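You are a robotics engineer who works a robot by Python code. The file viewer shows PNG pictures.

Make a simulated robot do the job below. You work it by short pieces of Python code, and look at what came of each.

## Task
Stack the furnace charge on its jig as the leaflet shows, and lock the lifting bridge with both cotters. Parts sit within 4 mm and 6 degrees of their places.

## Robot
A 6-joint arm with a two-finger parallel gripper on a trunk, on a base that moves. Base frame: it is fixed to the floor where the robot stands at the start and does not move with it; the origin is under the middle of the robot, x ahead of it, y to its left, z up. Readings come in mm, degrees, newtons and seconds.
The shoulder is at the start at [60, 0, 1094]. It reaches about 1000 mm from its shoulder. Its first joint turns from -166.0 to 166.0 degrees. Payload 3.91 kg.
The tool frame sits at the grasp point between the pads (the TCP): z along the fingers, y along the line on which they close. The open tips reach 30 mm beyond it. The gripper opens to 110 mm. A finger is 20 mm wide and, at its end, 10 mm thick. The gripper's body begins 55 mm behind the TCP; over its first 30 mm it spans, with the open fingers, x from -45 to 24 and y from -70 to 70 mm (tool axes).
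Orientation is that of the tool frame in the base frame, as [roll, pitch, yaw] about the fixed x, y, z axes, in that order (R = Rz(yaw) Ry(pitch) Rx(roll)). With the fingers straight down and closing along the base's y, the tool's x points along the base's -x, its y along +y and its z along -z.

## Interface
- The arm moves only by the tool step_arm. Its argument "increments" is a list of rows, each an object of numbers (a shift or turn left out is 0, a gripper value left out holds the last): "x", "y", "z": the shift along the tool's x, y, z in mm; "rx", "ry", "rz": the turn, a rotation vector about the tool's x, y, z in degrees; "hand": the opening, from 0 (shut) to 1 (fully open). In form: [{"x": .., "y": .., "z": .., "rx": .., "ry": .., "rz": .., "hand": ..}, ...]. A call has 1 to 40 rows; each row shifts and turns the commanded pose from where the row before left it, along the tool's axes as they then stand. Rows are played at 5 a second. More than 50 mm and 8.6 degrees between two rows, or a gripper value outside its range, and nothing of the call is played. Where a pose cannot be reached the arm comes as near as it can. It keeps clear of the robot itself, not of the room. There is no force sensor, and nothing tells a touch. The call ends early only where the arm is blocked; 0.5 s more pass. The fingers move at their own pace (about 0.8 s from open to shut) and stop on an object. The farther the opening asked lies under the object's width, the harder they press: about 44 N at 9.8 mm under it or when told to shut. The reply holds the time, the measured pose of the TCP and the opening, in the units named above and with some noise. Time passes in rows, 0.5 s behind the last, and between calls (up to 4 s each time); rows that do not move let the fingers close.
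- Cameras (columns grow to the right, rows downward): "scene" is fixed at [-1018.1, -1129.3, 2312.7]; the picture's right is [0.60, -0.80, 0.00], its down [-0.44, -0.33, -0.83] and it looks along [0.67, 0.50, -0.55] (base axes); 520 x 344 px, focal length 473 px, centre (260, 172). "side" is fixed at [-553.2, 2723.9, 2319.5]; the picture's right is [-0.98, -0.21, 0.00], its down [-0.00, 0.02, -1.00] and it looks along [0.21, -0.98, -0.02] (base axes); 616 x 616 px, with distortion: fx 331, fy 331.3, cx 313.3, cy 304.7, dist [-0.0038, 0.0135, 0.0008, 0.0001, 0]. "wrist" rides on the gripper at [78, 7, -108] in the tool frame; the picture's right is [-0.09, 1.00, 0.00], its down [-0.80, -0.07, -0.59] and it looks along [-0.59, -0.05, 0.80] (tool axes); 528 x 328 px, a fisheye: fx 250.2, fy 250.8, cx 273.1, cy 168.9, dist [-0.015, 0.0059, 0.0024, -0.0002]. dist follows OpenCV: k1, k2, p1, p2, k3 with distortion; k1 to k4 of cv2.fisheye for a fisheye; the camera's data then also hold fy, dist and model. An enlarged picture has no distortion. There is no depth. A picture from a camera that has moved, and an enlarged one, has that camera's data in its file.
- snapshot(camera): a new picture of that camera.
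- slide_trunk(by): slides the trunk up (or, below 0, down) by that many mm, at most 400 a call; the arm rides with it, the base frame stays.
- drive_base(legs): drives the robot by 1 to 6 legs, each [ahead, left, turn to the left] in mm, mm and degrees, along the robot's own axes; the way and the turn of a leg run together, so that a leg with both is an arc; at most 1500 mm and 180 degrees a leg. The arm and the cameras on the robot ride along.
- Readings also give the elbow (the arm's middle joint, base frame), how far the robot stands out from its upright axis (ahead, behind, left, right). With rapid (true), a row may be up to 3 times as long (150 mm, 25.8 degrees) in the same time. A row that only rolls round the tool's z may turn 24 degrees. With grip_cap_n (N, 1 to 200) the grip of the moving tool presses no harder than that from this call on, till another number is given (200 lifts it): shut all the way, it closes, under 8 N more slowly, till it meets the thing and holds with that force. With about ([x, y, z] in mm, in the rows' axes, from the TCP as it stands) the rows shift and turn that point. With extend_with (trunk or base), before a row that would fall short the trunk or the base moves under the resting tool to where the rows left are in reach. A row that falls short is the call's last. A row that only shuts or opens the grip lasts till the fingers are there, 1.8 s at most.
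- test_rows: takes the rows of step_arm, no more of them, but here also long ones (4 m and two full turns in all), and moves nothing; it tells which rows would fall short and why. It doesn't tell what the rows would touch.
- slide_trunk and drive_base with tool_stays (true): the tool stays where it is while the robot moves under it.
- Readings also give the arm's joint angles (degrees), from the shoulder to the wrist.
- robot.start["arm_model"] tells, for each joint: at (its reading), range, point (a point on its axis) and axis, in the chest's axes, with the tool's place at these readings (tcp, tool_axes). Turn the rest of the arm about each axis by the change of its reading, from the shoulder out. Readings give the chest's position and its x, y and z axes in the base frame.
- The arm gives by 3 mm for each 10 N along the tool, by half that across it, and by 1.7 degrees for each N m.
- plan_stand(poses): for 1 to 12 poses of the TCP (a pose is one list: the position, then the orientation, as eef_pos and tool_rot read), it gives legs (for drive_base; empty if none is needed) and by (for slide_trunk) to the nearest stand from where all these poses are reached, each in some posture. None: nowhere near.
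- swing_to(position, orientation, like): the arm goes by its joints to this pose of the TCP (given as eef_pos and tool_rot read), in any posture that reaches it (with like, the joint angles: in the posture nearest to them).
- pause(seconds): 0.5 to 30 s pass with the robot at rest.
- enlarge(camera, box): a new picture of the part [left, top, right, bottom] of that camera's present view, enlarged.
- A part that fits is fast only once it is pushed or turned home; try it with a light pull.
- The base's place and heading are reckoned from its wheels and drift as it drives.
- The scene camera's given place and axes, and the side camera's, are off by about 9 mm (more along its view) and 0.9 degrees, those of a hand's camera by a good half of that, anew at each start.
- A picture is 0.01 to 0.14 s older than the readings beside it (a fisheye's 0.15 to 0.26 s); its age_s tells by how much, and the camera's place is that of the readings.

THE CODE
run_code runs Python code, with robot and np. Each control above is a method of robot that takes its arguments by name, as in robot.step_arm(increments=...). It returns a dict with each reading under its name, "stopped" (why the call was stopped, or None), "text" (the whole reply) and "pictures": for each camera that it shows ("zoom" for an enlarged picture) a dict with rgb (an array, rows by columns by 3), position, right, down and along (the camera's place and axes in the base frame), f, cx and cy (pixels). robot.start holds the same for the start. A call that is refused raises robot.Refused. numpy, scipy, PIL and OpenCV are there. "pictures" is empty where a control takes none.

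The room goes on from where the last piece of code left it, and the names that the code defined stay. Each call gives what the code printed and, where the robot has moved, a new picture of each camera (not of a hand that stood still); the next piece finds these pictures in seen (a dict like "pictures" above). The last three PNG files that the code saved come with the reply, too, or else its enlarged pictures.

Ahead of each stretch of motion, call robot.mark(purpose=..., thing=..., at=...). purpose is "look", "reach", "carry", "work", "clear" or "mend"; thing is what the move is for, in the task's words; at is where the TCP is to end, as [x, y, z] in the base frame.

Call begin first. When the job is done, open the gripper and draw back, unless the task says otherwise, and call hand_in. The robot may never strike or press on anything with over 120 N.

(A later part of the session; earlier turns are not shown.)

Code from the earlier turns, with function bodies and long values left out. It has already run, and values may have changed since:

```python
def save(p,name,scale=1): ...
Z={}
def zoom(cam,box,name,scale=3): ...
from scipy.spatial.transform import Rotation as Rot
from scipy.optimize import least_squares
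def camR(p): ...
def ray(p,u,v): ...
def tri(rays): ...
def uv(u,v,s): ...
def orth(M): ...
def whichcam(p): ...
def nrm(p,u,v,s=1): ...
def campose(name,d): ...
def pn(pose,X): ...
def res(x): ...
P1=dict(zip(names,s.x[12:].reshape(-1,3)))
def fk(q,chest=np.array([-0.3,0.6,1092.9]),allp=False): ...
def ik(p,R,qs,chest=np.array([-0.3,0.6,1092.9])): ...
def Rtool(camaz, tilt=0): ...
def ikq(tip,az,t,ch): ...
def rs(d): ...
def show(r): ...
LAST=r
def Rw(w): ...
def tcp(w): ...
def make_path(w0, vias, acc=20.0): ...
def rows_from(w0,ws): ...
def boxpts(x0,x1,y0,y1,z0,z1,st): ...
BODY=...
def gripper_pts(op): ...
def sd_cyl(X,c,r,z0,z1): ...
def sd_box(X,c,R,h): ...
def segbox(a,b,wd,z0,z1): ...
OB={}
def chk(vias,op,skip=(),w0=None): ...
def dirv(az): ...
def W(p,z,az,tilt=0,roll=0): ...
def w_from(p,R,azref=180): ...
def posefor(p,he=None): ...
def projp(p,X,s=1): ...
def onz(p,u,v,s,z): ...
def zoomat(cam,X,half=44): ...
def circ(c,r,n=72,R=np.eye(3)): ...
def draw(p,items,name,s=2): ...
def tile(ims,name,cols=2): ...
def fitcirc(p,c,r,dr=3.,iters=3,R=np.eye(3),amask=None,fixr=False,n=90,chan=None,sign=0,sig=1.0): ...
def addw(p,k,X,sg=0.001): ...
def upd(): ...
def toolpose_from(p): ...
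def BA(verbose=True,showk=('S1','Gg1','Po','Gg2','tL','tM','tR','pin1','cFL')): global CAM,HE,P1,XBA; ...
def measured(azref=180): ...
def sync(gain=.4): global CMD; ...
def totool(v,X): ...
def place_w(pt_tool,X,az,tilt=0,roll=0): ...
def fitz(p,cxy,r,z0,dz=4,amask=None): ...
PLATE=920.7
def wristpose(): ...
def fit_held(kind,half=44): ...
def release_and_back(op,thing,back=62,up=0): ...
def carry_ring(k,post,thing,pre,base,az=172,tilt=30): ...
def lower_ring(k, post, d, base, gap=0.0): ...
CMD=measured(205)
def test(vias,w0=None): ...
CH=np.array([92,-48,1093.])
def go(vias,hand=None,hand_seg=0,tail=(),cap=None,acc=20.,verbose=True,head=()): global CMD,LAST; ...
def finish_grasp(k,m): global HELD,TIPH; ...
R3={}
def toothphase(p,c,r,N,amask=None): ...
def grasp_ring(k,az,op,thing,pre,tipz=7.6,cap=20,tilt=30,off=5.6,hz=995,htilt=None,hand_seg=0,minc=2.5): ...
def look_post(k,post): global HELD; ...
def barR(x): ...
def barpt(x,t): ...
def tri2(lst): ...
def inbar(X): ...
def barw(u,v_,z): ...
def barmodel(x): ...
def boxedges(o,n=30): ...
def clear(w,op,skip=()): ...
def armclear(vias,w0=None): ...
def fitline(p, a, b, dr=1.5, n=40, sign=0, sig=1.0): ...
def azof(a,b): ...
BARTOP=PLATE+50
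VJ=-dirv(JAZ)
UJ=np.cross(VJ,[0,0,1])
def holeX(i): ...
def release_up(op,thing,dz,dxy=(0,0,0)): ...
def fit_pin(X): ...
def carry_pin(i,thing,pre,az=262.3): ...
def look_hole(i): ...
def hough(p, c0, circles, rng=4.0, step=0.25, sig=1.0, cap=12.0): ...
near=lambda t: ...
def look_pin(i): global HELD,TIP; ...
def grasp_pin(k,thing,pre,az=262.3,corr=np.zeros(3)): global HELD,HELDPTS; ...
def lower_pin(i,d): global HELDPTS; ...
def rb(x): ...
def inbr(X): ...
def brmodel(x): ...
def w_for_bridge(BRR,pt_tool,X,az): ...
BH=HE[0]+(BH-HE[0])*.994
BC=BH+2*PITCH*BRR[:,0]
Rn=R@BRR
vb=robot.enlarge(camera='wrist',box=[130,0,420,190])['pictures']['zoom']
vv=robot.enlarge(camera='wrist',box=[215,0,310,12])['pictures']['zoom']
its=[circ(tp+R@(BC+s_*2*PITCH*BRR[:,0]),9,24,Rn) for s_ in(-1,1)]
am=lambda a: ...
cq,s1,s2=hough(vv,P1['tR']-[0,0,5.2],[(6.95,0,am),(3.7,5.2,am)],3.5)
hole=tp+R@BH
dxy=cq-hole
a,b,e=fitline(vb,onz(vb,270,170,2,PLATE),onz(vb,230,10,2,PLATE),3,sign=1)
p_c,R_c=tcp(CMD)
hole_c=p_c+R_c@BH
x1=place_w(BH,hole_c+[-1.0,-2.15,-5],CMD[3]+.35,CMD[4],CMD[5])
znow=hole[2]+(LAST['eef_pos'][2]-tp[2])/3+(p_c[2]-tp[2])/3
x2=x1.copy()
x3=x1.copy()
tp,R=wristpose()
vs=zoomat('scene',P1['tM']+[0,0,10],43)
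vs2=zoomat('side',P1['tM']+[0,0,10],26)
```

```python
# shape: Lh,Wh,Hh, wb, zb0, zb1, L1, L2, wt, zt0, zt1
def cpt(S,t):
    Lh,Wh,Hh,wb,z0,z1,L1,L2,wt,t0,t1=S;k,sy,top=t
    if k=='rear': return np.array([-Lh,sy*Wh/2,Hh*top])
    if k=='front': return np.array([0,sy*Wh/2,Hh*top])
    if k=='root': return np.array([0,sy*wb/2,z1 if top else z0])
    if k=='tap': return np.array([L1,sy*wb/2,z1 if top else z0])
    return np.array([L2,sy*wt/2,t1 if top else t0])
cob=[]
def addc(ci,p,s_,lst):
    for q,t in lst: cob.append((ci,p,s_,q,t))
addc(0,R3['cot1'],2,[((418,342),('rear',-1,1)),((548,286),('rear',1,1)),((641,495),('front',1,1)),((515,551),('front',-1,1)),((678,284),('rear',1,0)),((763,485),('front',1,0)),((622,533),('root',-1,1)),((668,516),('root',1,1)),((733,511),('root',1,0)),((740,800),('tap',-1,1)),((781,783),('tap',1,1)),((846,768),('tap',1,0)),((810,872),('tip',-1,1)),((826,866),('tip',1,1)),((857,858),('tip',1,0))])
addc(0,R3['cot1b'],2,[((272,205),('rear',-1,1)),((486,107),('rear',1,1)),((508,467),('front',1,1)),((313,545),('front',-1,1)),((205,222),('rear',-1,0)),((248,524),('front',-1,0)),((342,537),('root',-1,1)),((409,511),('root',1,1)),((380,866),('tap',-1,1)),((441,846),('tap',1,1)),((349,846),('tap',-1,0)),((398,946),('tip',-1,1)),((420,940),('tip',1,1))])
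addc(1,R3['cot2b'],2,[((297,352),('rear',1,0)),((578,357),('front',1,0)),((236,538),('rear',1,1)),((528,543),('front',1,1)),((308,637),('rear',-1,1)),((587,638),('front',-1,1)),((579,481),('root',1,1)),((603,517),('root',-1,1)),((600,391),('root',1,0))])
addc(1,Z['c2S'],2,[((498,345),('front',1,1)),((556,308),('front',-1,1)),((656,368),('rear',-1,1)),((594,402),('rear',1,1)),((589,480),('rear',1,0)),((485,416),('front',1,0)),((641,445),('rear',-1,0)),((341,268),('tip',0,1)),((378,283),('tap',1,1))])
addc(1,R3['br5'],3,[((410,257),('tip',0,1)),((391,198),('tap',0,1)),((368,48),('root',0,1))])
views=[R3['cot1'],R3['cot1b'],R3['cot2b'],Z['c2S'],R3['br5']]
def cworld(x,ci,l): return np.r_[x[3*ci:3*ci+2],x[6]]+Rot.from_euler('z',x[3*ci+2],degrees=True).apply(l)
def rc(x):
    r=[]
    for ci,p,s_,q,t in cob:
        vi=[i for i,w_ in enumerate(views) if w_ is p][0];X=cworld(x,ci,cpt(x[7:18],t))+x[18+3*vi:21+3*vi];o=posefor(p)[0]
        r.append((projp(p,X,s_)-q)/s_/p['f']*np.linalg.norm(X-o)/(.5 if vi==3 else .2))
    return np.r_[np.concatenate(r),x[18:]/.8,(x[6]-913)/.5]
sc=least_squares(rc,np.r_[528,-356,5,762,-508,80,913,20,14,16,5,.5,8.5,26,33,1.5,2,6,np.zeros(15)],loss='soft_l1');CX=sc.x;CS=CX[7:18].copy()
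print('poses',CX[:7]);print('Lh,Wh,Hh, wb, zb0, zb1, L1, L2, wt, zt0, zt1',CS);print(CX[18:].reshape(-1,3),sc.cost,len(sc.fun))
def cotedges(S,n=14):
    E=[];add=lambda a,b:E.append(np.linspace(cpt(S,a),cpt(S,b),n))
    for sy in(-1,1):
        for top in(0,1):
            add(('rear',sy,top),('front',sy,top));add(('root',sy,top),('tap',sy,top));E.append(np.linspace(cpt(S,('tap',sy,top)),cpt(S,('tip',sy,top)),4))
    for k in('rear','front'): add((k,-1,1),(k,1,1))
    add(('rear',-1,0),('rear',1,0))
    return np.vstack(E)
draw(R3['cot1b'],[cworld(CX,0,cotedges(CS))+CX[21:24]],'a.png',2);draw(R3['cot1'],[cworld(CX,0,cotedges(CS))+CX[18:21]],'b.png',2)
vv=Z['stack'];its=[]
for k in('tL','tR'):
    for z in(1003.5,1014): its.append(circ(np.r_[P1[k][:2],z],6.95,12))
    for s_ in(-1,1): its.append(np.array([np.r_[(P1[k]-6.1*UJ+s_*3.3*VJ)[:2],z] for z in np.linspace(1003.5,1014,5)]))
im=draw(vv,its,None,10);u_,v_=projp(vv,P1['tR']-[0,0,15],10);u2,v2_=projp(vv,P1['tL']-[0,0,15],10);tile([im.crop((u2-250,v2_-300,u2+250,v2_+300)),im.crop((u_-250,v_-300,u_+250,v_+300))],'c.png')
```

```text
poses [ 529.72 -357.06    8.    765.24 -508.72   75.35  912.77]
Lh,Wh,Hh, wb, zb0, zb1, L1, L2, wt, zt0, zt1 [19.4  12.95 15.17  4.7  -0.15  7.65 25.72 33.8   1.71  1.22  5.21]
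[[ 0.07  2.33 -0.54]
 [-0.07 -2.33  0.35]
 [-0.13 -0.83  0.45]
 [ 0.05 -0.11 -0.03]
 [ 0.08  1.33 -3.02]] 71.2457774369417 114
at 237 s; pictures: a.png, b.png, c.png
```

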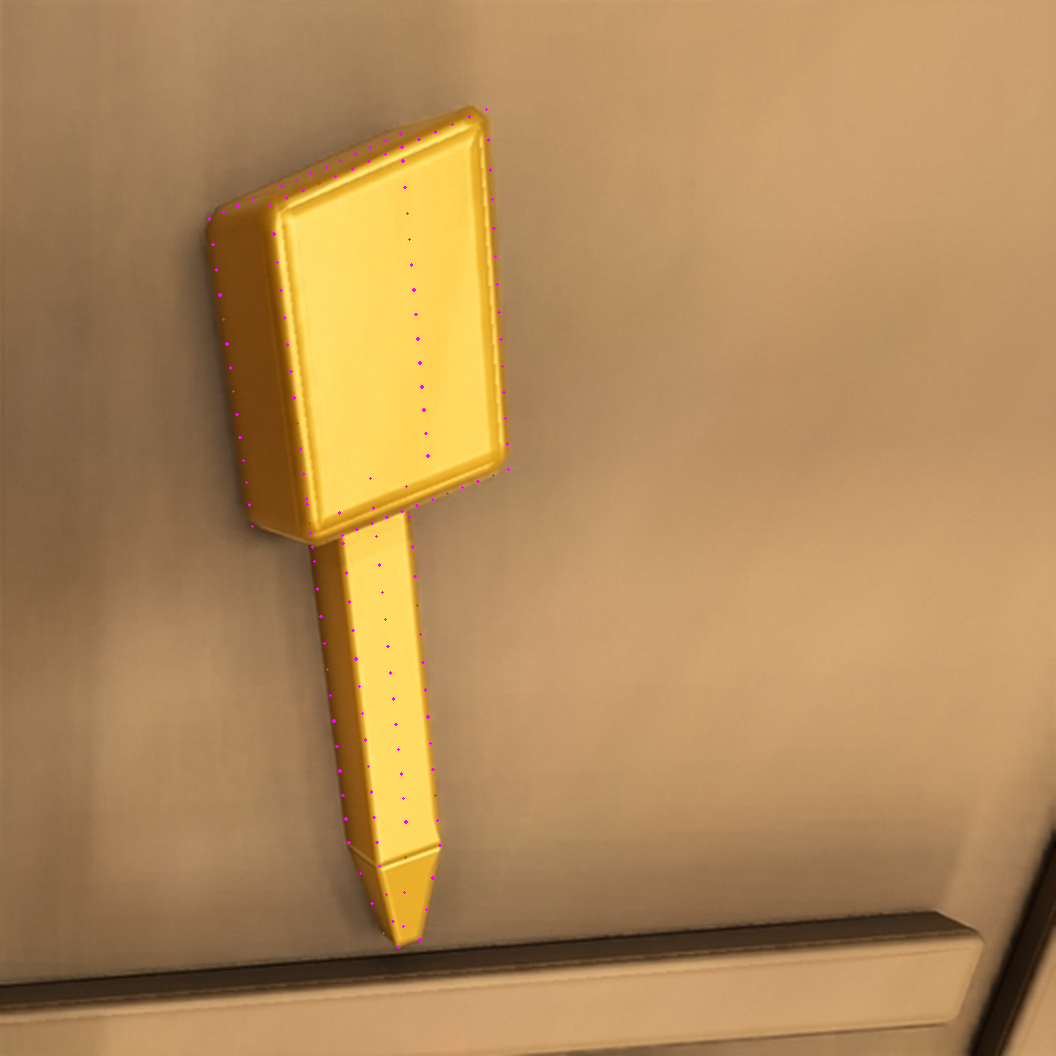

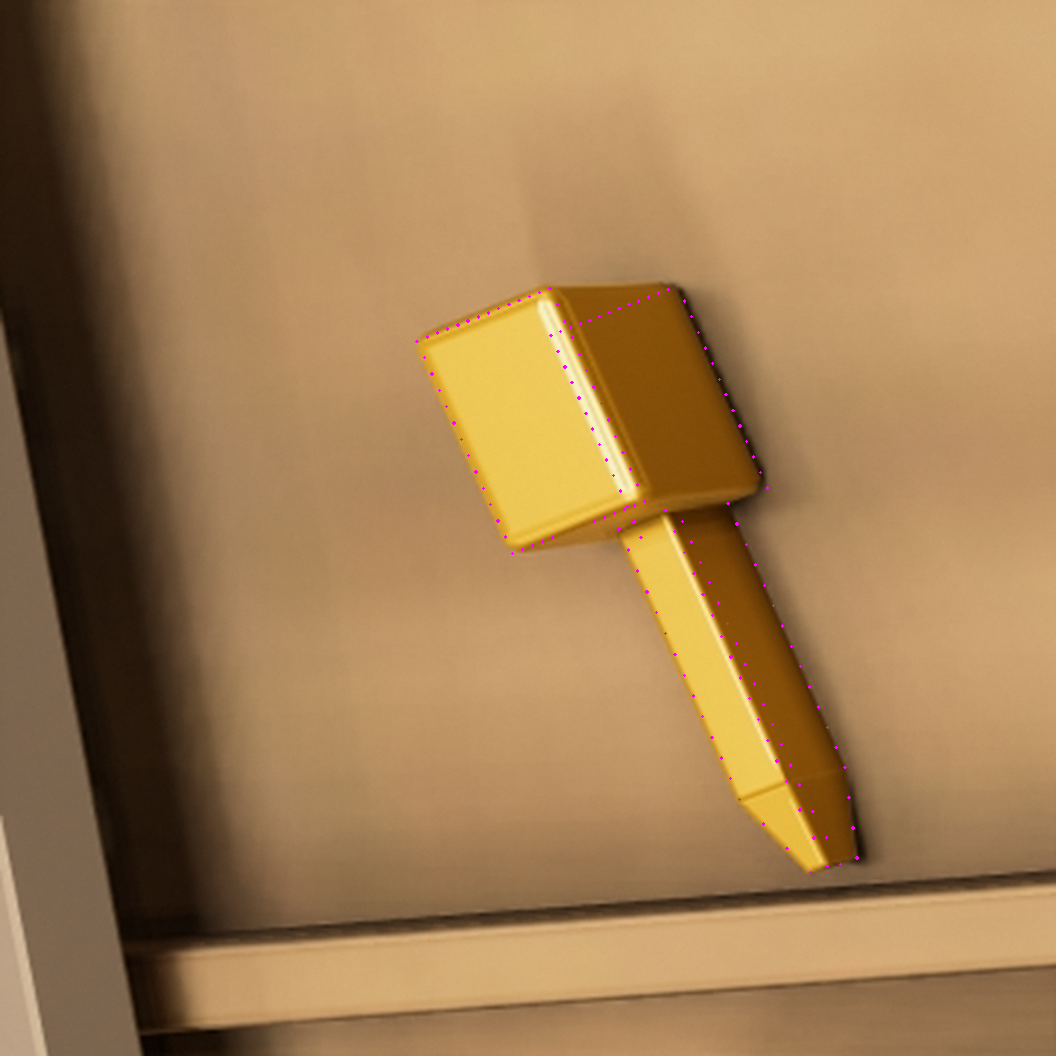

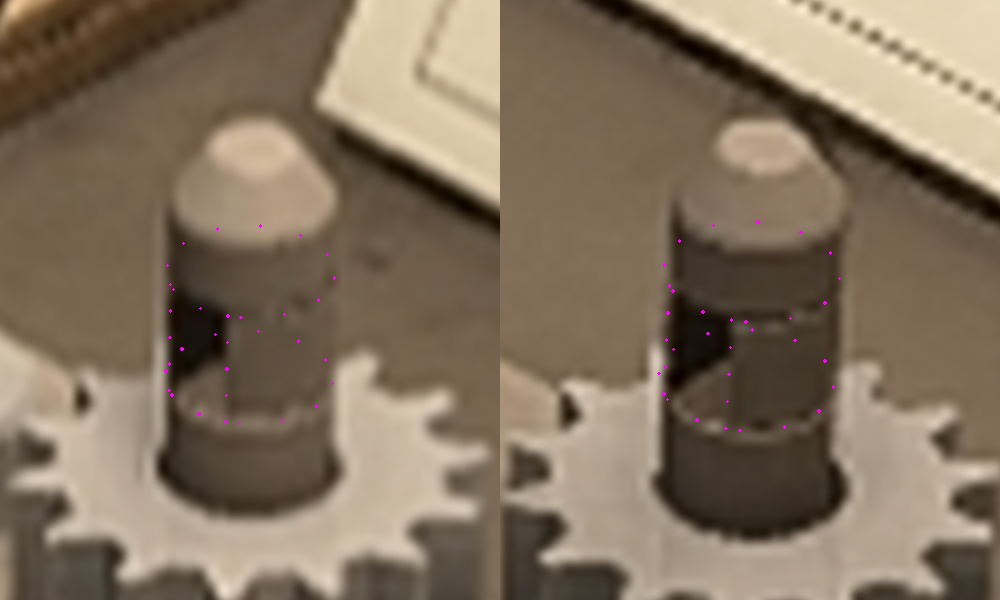

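```python
for k,o in OB.items(): print(k,o)
print(BODY.min(0),BODY.max(0))
v=robot.snapshot(camera='wrist')['pictures']['wrist'];save(v,'a.png',2)
s=robot.snapshot(camera='scene')['pictures']['scene'];save(s,'b.png',2)
z=zoomat('scene',[620,-300,930],90);save(z,'c.png',1)
print(LAST['joint angles'])
```

```text
tL ('cyl', array([ 576.73,   22.6 , 1026.24]), 7, 910, np.float64(1026.2385709697176))
tM ('cyl', array([565.35, -61.18, 992.38]), 7, 910, np.float64(992.3838230953518))
tR ('cyl', array([ 553.97, -144.95, 1026.23]), 7, 910, np.float64(1026.2338327706746))
leaflet ('box', array([ 776.27,  -90.94, 1039.16]), array([[ 0.14,  0.5 ,  0.86],
       [ 0.99, -0.07, -0.12],
       [ 0.  ,  0.87, -0.5 ]]), array([210.42, 149.98,   3.  ]))
rim0 ('box', array([488.4 , 299.68, 913.25]), array([[ 0.14, -0.99,  0.  ],
       [ 0.99,  0.14,  0.  ],
       [ 0.  ,  0.  ,  1.  ]]), array([116.11,   3.  ,   4.25]))
rim1 ('box', array([710.03, 376.27, 913.75]), array([[ 0.99,  0.14,  0.  ],
       [-0.14,  0.99,  0.  ],
       [ 0.  ,  0.  ,  1.  ]]), array([207.5 ,   2.8 ,   3.75]))
rim2 ('box', array([897.33, 236.99, 913.75]), array([[-0.14,  0.99,  0.  ],
       [-0.99, -0.14,  0.  ],
       [ 0.  ,  0.  ,  1.  ]]), array([115.  ,   2.8 ,   3.75]))
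rim3 ('box', array([672.93, 160.41, 913.75]), array([[ 0.99,  0.14,  0.  ],
       [-0.14,  0.99,  0.  ],
       [ 0.  ,  0.  ,  1.  ]]), array([205.  ,   2.8 ,   3.75]))
S1_set ('cyl', array([ 576.68,   22.44, 1026.3 ]), 14, 920.7, 933.7)
plate ('box', array([565.23, -61.34, 915.3 ]), array([[ 0.99,  0.14,  0.  ],
       [-0.14,  0.99,  0.  ],
       [ 0.  ,  0.  ,  1.  ]]), array([ 60. , 149. ,   5.4]))
S4_set ('cyl', array([565.23, -61.34, 992.59]), 14, 920.7, 933.7)
S2_set ('cyl', array([ 553.78, -145.13, 1026.27]), 14, 920.7, 933.7)
Gg2_set ('cyl', array([ 576.82,   22.99, 1026.67]), 28, 933.7, 949.7)
Go_set ('cyl', array([565.39, -60.52, 992.99]), 28, 933.7, 949.7)
Gg1_set ('cyl', array([ 553.97, -144.01, 1026.65]), 28, 933.7, 949.7)
S3_set ('cyl', array([ 576.82,   22.99, 1026.67]), 14, 949.7, 962.7)
S6_set ('cyl', array([565.39, -60.52, 992.99]), 14, 949.7, 962.7)
S5_set ('cyl', array([ 553.97, -144.01, 1026.65]), 14, 949.7, 962.7)
block ('box', array([ 535.07, -475.77,  921.4 ]), array([[ 0.99,  0.13,  0.  ],
       [-0.13,  0.99,  0.  ],
       [ 0.  ,  0.  ,  1.  ]]), array([97.65, 15.  , 11.4 ]))
batten1 ('box', array([ 567.64, -369.88,  914.5 ]), array([[ 0.16, -0.99,  0.  ],
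       [ 0.99,  0.16,  0.  ],
       [ 0.  ,  0.  ,  1.  ]]), array([64.03,  3.  ,  4.5 ]))
batten2 ('box', array([ 692.68, -382.91,  914.5 ]), array([[ 0.12, -0.99,  0.  ],
       [ 0.99,  0.12,  0.  ],
       [ 0.  ,  0.  ,  1.  ]]), array([60.51,  3.  ,  4.5 ]))
bar_set ('box', array([565.35, -61.18, 966.7 ]), array([[ 0.99,  0.14,  0.  ],
       [-0.14,  0.99,  0.  ],
       [ 0.  ,  0.  ,  1.  ]]), array([ 23, 145,   4]))
pinset3 ('cyl', array([582.42,  64.48, 970.  ]), 11, 970.7, 981.7)
pinset1 ('cyl', array([571.04, -19.29, 970.  ]), 11, 970.7, 981.7)
pinset-1 ('cyl', array([ 559.66, -103.07,  970.  ]), 11, 970.7, 981.7)
pinset-3 ('cyl', array([ 548.28, -186.85,  970.  ]), 11, 970.7, 981.7)
Pg2_set ('cyl', array([ 576.73,   22.6 , 1026.24]), 20, 970.7, 993.7)
Po_set ('cyl', array([565.35, -61.18, 992.38]), 20, 970.7, 993.7)
Pg1_set ('cyl', array([ 553.97, -144.95, 1026.23]), 20, 970.7, 993.7)
[ -50.  -75. -270.] [108.  75. -55.]
[2.5, 28.5, 0.0, 98.4, 19.8, 53.3, -97.1]
at 237 s; pictures: a.png, b.png, c.png
```

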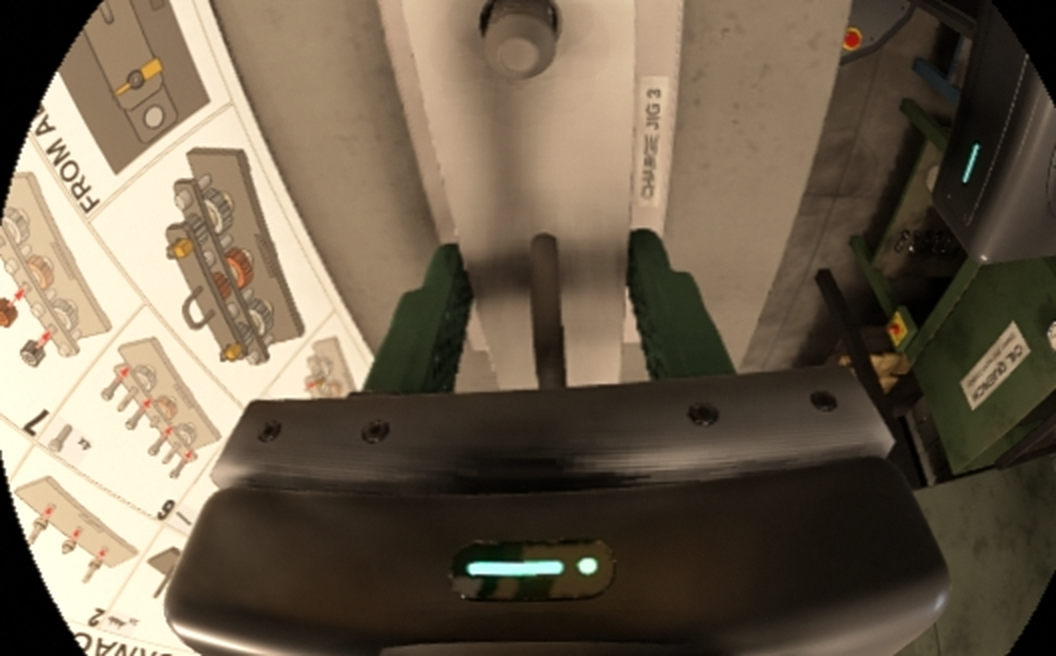

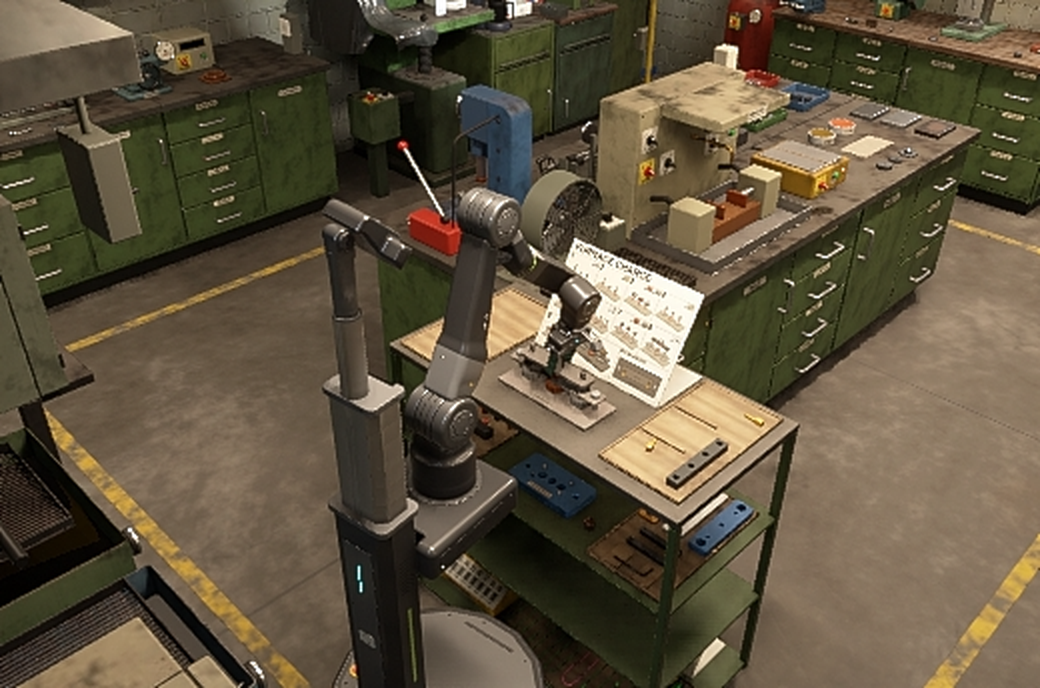

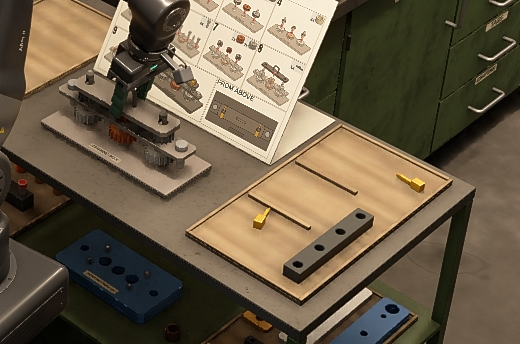

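```python
Rj=np.c_[UJ,VJ,[0,0,1]] if len(UJ)==3 else None
print(Rj)
OB['bridge']=('box',np.r_[P1['tM'][:2],998.],Rj.T,np.array([25,107.5,4.8]))
OB['handle']=('box',np.r_[P1['tM'][:2],1023.],Rj.T,np.array([3.5,25,21.5]))
def longtest(ws,w0=None):
    rows=rows_from(CMD if w0 is None else w0,ws);return robot.test_rows(increments=rows)['text']
def qof(w,q=None):
    p,R=tcp(w);q,e=ik(p,R,np.array(LAST['joint angles'],float) if q is None else q,CH);return np.round(q,1),e
c2=cworld(CX,1,[-10.5,0,0]);c1=cworld(CX,0,[-10.5,0,0]);print(c1,c2)
wb=CMD.copy();wb[:3]+=-62*Rw(CMD)[:,2]
for tilt in(0,3,5,8):
    wg=W(c2,915.5,255.35,tilt);wh=wg.copy();wh[2]+=30
    wh2=wg.copy();wh2[2]+=130
    wi=W(P1['tR']-UJ*17.5,1006.5,172.26,tilt);wi0=W(P1['tR']-UJ*60,1006.5,172.26,tilt)
    print(tilt,qof(wg),qof(wh2),qof(wi0),qof(wi))
    print(longtest([wb,wh2,wh,wg,wh2,wi0,wi])[:400])
print(robot.start['arm_model'])
```

```text
[[ 0.99  0.13  0.  ]
 [-0.13  0.99  0.  ]
 [ 0.   -0.    1.  ]]
[ 519.32 -358.52  912.77] [ 762.59 -518.88  912.77]
0 (array([  32.8,   78.8,    0. ,   15.2,   -0. ,   86. , -108.1]), np.float64(2.5788330723946614e-13)) (array([  32.8,   75.3,    0. ,    2. ,   -0. ,  102.3, -108.1]), np.float64(1.4924564517854328)) (array([  3.8,  20.7,   0. , 109.7,  -0. ,  49.6,   3.9]), np.float64(2.9884855017588903e-13)) (array([  4.2,  25.2,   0. , 103. ,  -0. ,  51.8,   3.5]), np.float64(2.790656178750005e-13))
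every row is in reach
3 (array([  31.9,   77.7,    0. ,   18.1,   -2.9,   83.3, -106.9]), np.float64(3.6393374489764266e-13)) (array([  31.9,   74.4,    0. ,    4.5,   -2.9,  100.2, -107.8]), np.float64(4.916483695468576e-13)) (array([  4. ,  22.1,   0. , 107.7,   0.2,  53.2,   3.6]), np.float64(2.965579348726548e-13)) (array([  4.4,  26.5,   0. , 100.9,   0.2,  55.5,   3.3]), np.float64(2.43899098249604e-13))
every row is in reach
5 (array([  31.3,   77.1,    0. ,   19.9,   -4.9,   81.6, -106. ]), np.float64(3.450523721799856e-13)) (array([  31.3,   73.3,    0. ,    7.3,   -4.8,   98. , -107.4]), np.float64(3.4735437812575815e-13)) (array([  4. ,  23. ,   0. , 106.5,   0.4,  55.5,   3.5]), np.float64(1.2725619585300867e-13)) (array([ 4.4, 27.4,  0. , 99.6,  0.3, 57.9,  3.1]), np.float64(3.4201181757876336e-13))
every row is in reach
8 (array([  30.5,   76.3,    0. ,   22.4,   -7.8,   79.2, -104.5]), np.float64(3.3388313730768286e-13)) (array([  30.5,   71.9,    0. ,   10.9,   -7.7,   94.9, -106.6]), np.float64(5.280915677608115e-13)) (array([  4.2,  24.4,   0. , 104.6,   0.5,  59. ,   3.3]), np.float64(8.256030885748577e-14)) (array([ 4.5, 28.8,  0. , 97.6,  0.5, 61.5,  3. ]), np.float64(3.4425462910496366e-14))
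every row is in reach
{'at': [-83.68, 3.0, 0.0, 95.09, 0.0, 81.91, 83.67], 'range': [[-164.0, 164.0], [-84.0, 118.0], [0.0, 0.0], [2.0, 152.0], [-164.0, 164.0], [-115.0, 115.0], [-172.0, 172.0]], 'point': [[60.3, -0.6, -179.9], [60.4, -0.7, 0.1], [61.2, 5.9, 128.9], [57.5, -28.2, 432.1], [69.3, 78.2, 366.5], [160.7, 311.9, 332.1], [160.6, 311.9, 262.1]], 'axis': [[-0.0004, 0.0006, -1.0], [-0.9939, 0.1101, 0.0004], [0.0, 0.0, 0.0], [-0.9939, 0.1101, 0.0004], [0.109, 0.9841, -0.1402], [-0.9939, 0.1101, 0.0004], [-0.0003, 0.0006, -1.0]], 'slides': [False, False, False, False, False, False, False], 'tcp': [160.6, 312.0, 127.1], 'tool_axes': [[-1.0, -0.0001, 0.0003], [-0.0001, 1.0, 0.0006], [-0.0003, 0.0006, -1.0]]}
at 237 s; pictures: scene, wrist, side
```

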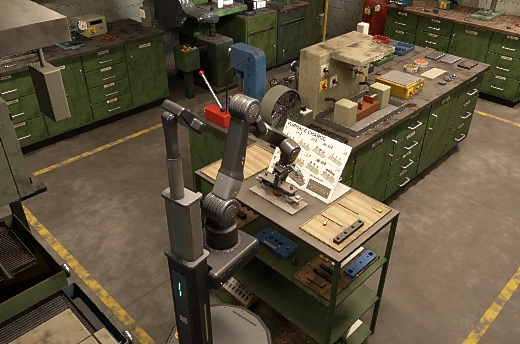

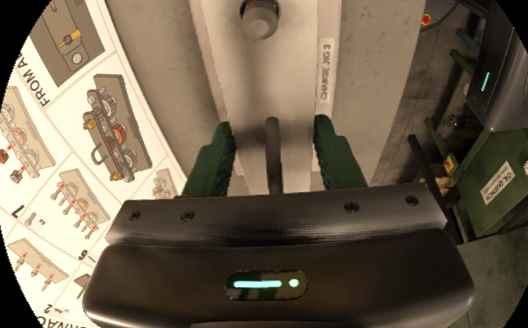

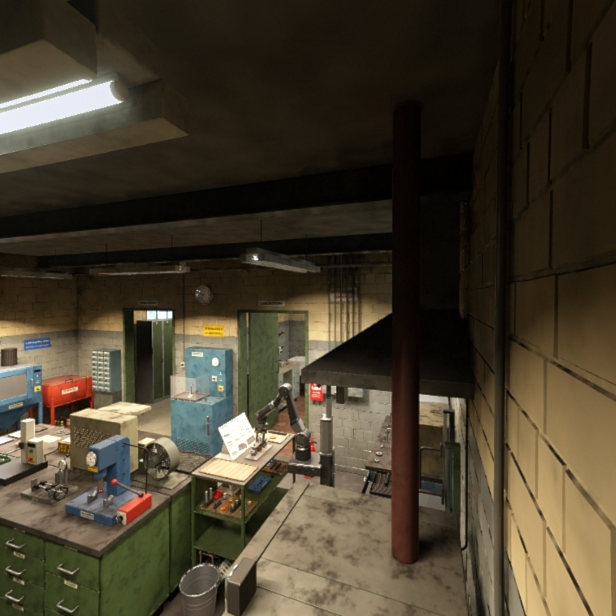

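```python
OB['bridge']=('box',np.r_[P1['tM'][:2],998.],Rj,np.array([25,107.5,4.8]))
OB['handle']=('box',np.r_[P1['tM'][:2],1023.],Rj,np.array([3.5,25,21.5]))
HELDPTS=np.zeros((0,3))
release_and_back(64,'lifting bridge',back=58,up=4)
v=robot.snapshot(camera='wrist')['pictures']['wrist'];save(v,'a.png',2)
z=zoomat('scene',[565,-61,980],40);save(z,'b.png',2)
z=zoomat('side',[565,-61,980],28);save(z,'c.png',1.5)
```

```text
5 rows; t 238.5 cmd [ 561.37  -81.75 1053.98  263.02  -15.77    0.16] err [-0.69  0.47  0.02 -0.18 -0.05  0.09] grip 64.0 q [4.6, 22.7, 0.0, 94.8, 17.8, 62.7, -95.6] chest z 1093.9
at 239 s; pictures: scene, wrist, side, a.png, b.png, c.png
```

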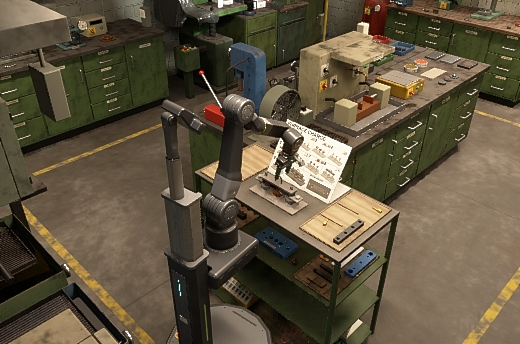

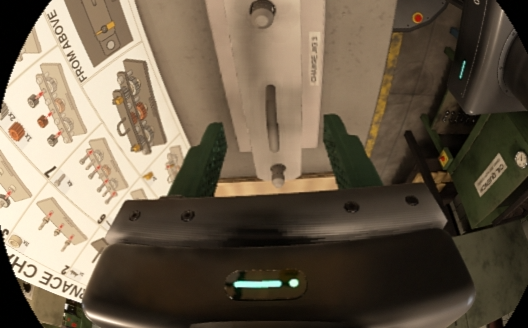

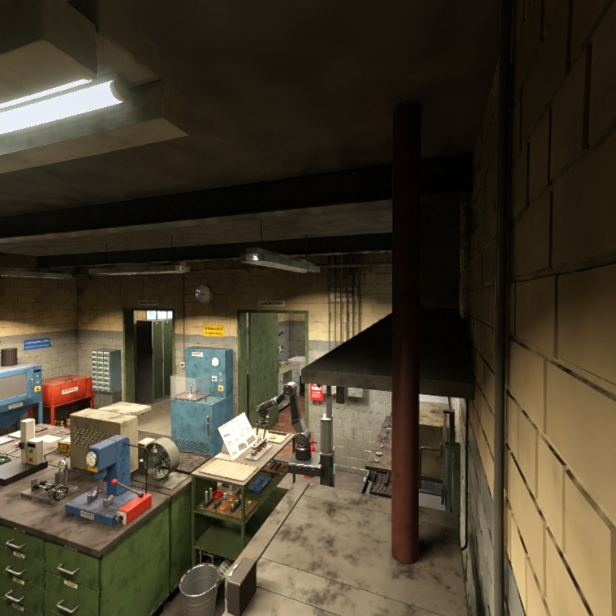

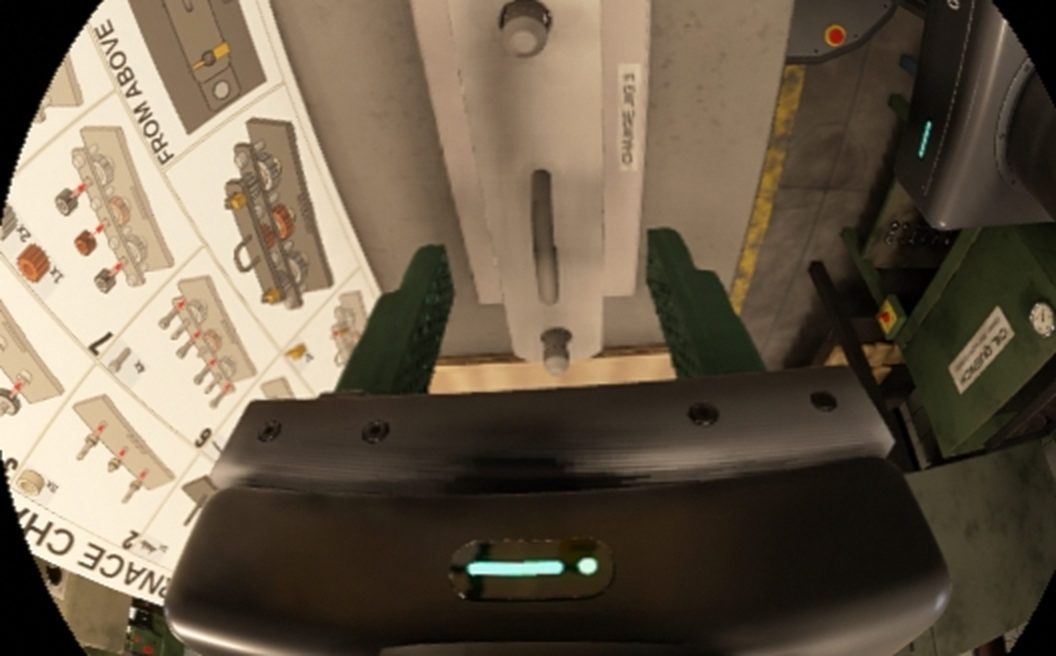

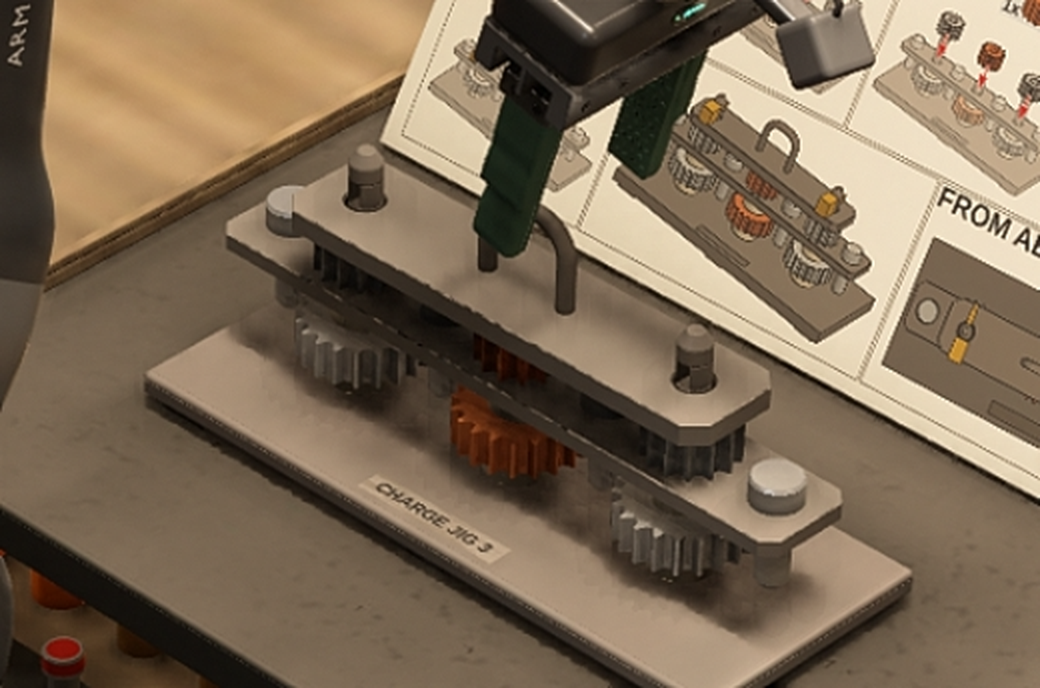

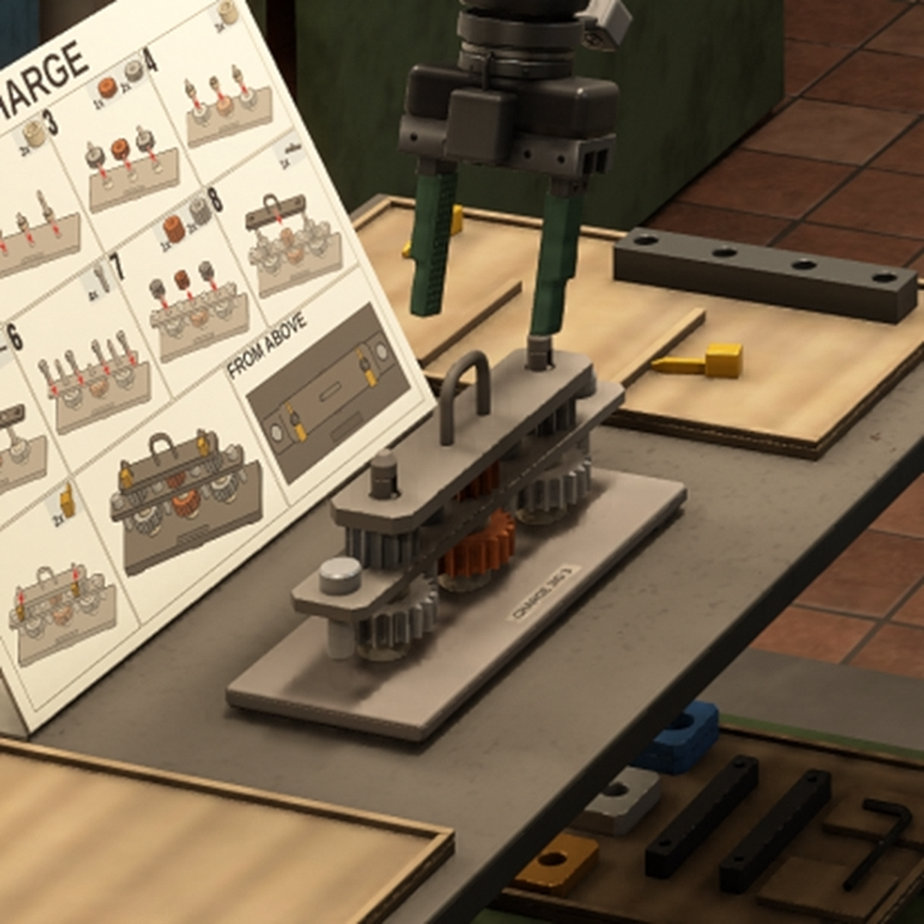

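```python
sync(.3)
wg=W(cworld(CX,1,[-11,0,0]),916,255.35,5);wh=wg.copy();wh[:3]-=28*Rw(wg)[:,2]
vias=[(W((590,-300),1056,260,-6),110,44),(W((752,-512),995,255.35,4),45,44),(wh,0,30)]
chk(vias,40);armclear(vias);print(test(vias));print(wh)
ws,_=make_path(CMD,vias)
for w in ws: print(w.round(0),clear(w,40),qof(w)[0])
```

```text
min clearance (18.5, 'handle') rows 15
arm to leaflet 53
every row is in reach
[ 763.08 -517.    943.89  255.35    5.      0.  ]
[ 563.  -94. 1054.  263.  -15.    0.] (18.5, 'handle') [  6.2  23.2   0.   94.2  17.1  63.2 -96.8]
[ 567. -124. 1054.  262.  -14.    0.] (27.2, 'tR') [  9.5  24.3   0.   92.5  15.4  64.2 -98.7]
[ 572. -166. 1055.  262.  -12.    0.] (30.3, 'tR') [  13.7   26.2    0.    89.8   13.1   65.6 -101.1]
[ 578. -209. 1055.  261.  -10.    0.] (52.2, 'tR') [  17.6   28.4    0.    86.6   10.8   66.8 -103.3]
[ 588. -250. 1054.  261.   -8.    0.] (82.9, 'pinset-3') [  21.1   31.2    0.    82.7    8.7   68.  -105.1]
[ 601. -290. 1050.  260.   -6.    0.] (103.7, 'leaflet') [  23.9   34.7    0.    77.8    6.6   69.1 -106.3]
[ 619. -328. 1045.  259.   -5.    0.] (89.5, 'leaflet') [  26.    38.8    0.    72.2    4.7   70.3 -107. ]
[ 640. -364. 1037.  259.   -3.    0.] (75.2, 'leaflet') [  27.6   43.4    0.    65.7    3.    71.8 -107.2]
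[ 665. -398. 1028.  258.   -1.    0.] (77.7, 'leaflet') [  28.7   48.4    0.    58.2    1.4   73.7 -107. ]
[ 690. -431. 1018.  257.    0.    0.] (94.9, 'leaflet') [  29.7   53.9    0.    49.7   -0.2   76.3 -106.8]
[ 715. -464. 1009.  256.    2.    0.] (89.7, 'batten2') [  30.5   59.8    0.    39.9   -1.7   79.8 -106.6]
[ 739. -495.  996.  256.    3.    0.] (87.7, 'batten2') [  31.2   66.6    0.    28.5   -3.1   83.9 -106.6]
[ 755. -512.  972.  255.    4.    0.] (83.8, 'batten2') [  31.3   72.1    0.    21.2   -4.2   85.4 -106.5]
[ 761. -516.  952.  255.    5.    0.] (79.4, 'batten2') [  31.2   74.6    0.    19.2   -4.7   84.8 -106.2]
[ 763. -517.  944.  255.    5.    0.] (78.1, 'batten2') [  31.2   75.4    0.    18.9   -4.8   84.3 -106.1]
at 239 s; pictures: scene, wrist, side
```

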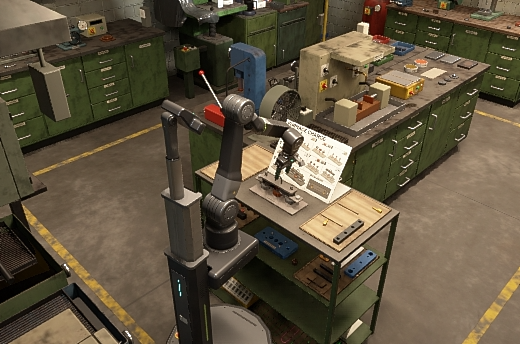

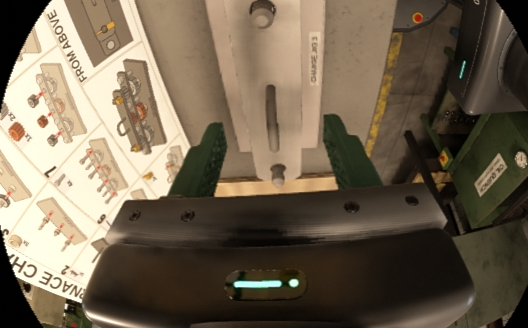

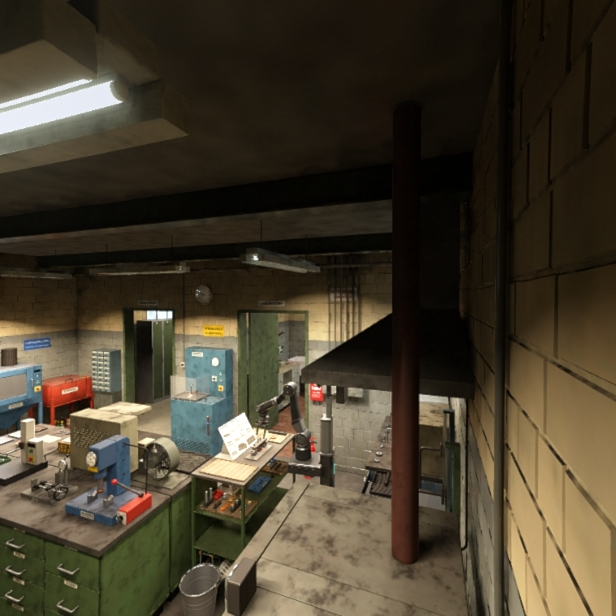

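```python
robot.mark(purpose='reach',thing='cotter',at=tcp(wg)[0].round().tolist())
go(vias,hand=34,hand_seg=1,tail=[{}])
def cotpts(x,ci): return np.array([cworld(x,ci,l) for l in cotedges(CS)])
zc=zoomat('wrist',cworld(CX,1,[5,0,5]),50)
ZC2a=zc
draw(zc,[cotpts(CX,1)],'a.png',2)
zs=zoomat('scene',cworld(CX,1,[5,0,20]),30);draw(zs,[cotpts(CX,1)],'b.png',2)
zd=zoomat('side',cworld(CX,1,[5,0,20]),20);draw(zd,[cotpts(CX,1)],'c.png',1)
```

```text
16 rows; t 242.5 cmd [ 763.08 -517.    943.89  255.35    5.      0.  ] err [ 0.18 -0.24  1.27  0.08 -0.27  0.28] grip 33.9 q [31.1, 74.6, 0.0, 20.2, -4.6, 83.5, -105.9] chest z 1093.3
at 243 s; pictures: scene, wrist, side, a.png, b.png, c.png
```

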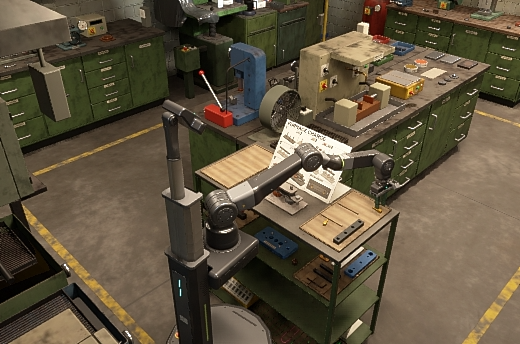

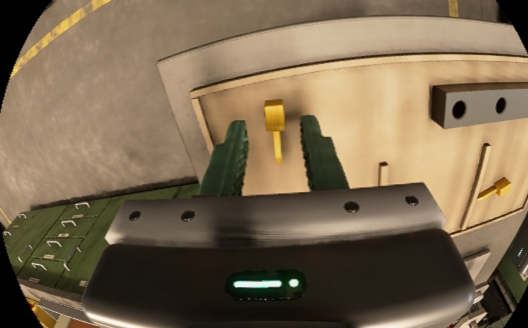

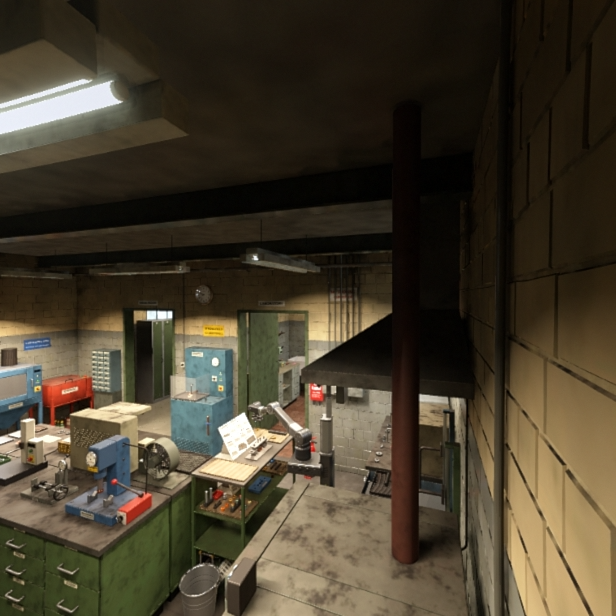

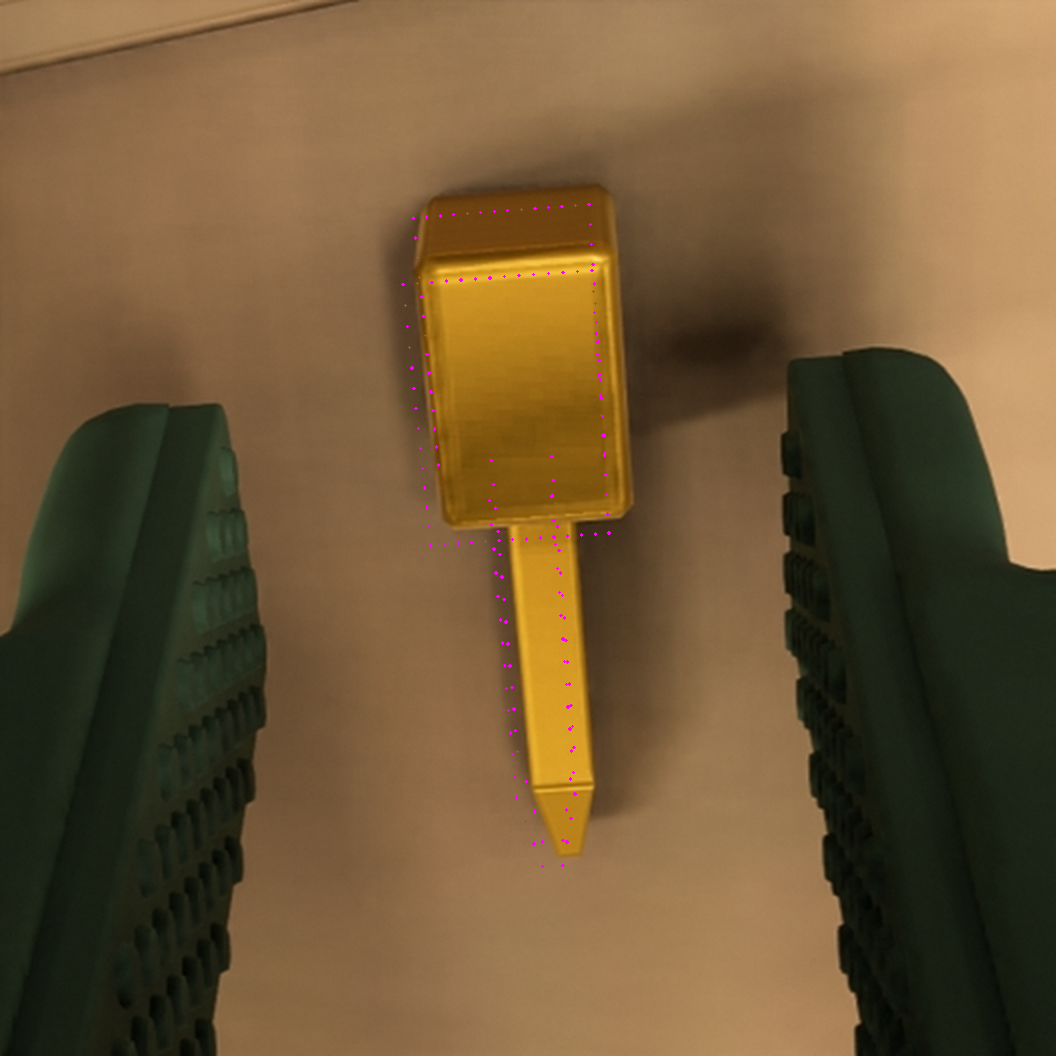

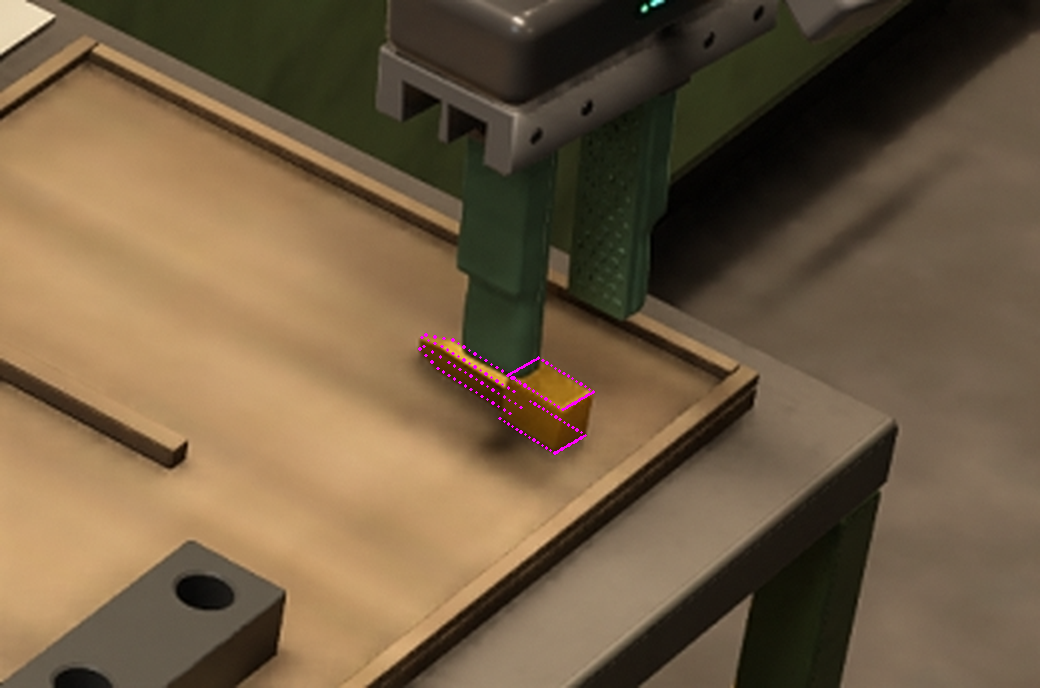

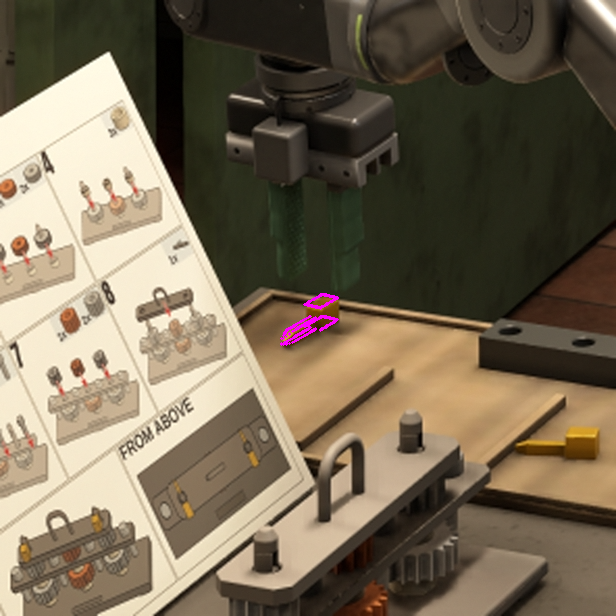

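```python
from scipy.optimize import least_squares
obs=[(('front',-1,1),(442,529)),(('front',1,1),(635,517)),(('tap',-1,1),(534,789)),(('tap',1,1),(594,785)),(('tip',-1,1),(559,856)),(('tip',1,1),(581,854)),(('rear',-1,1),(413,261)),(('rear',1,1),(618,249))]
def fitcot(p,obs,x0,z=912.8,s=2):
    def res(x):
        P=np.array([np.r_[x[:2],z]+Rot.from_euler('z',x[2],degrees=True).apply(cpt(CS,t)) for t,_ in obs])
        return (projp(p,P,s)-np.array([q for _,q in obs])).ravel()
    r=least_squares(res,x0);return r.x,r.fun.reshape(-1,2)
x,r=fitcot(zc,obs,CX[3:6]);print(x,r.round(1))
O=np.r_[x[:2],912.8];Rz=Rot.from_euler('z',x[2],degrees=True)
print('head centre in tool',totool(zc,O+Rz.apply([-11,0,3.2])),'measured',measured(255))
tp,R=toolpose_from(zc);print('view pose',w_from(tp,R,255))
ms=np.array([w_from(*wristpose(),255) for i in range(6)]);print(ms.mean(0),ms.std(0))
```

```text
[ 763.57 -509.48   75.48] [[ 6.7  0.7]
 [-7.1 -0.2]
 [-0.1 -4.6]
 [-1.5 -4.4]
 [ 0.7 -2.3]
 [-0.7 -1.6]
 [ 8.5  5.6]
 [-6.6  2.9]]
head centre in tool [ 0.95  0.81 59.3 ] measured [ 763.26 -517.24  945.17  255.43    4.73    0.28]
view pose [ 762.3  -517.04  945.13  255.43    4.73    0.28]
[ 762.3  -517.04  945.13  255.43    4.73    0.28] [0. 0. 0. 0. 0. 0.]
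at 243 s; pictures: none, as the robot has not moved
```

```python
CS=np.array(CS);CS[0]=19.9;CS[1]=13.9;CS[3]=4.85
x,r=fitcot(zc,obs,CX[3:6]);print(x,r.round(1))
O=np.r_[x[:2],912.8];Rz=Rot.from_euler('z',x[2],degrees=True)
t=totool(zc,O+Rz.apply([-11,0,3.2]));print(t)
w=CMD.copy();w[:3]+=Rw(CMD)@(t-[0,0,30]);w[2]=915.6;w[3]+=x[2]+180-255.43;print(w)
go([(w,0,26)],tail=[{},{'hand':0},{}],cap=200)
zc=zoomat('wrist',cworld(CX,1,[5,0,5]),50);ZC2b=zc;save(zc,'a.png',2)
zs=zoomat('scene',cworld(CX,1,[5,0,20]),24);save(zs,'b.png',2)
zd=zoomat('side',cworld(CX,1,[5,0,20]),14);save(zd,'c.png',1)
```

```text
[ 763.61 -509.3    75.48] [[ 0.3  3.4]
 [-0.4  1.7]
 [-0.9 -2.6]
 [-0.5 -2.5]
 [ 0.8 -0.4]
 [-0.6  0.3]
 [ 1.   1.6]
 [ 0.1 -2.2]]
[ 0.77  0.8  59.29]
[ 761.46 -520.    915.6   255.4     5.      0.  ]
6 rows; t 244.3 cmd [ 761.46 -520.    915.6   255.4     5.      0.  ] err [ 0.99  1.7  -0.04 -0.07 -0.28  0.06] grip 12.7 q [31.2, 76.4, 0.0, 21.0, -4.6, 80.9, -105.9] chest z 1093.3
at 244 s; pictures: scene, wrist, side, a.png, b.png, c.png
```

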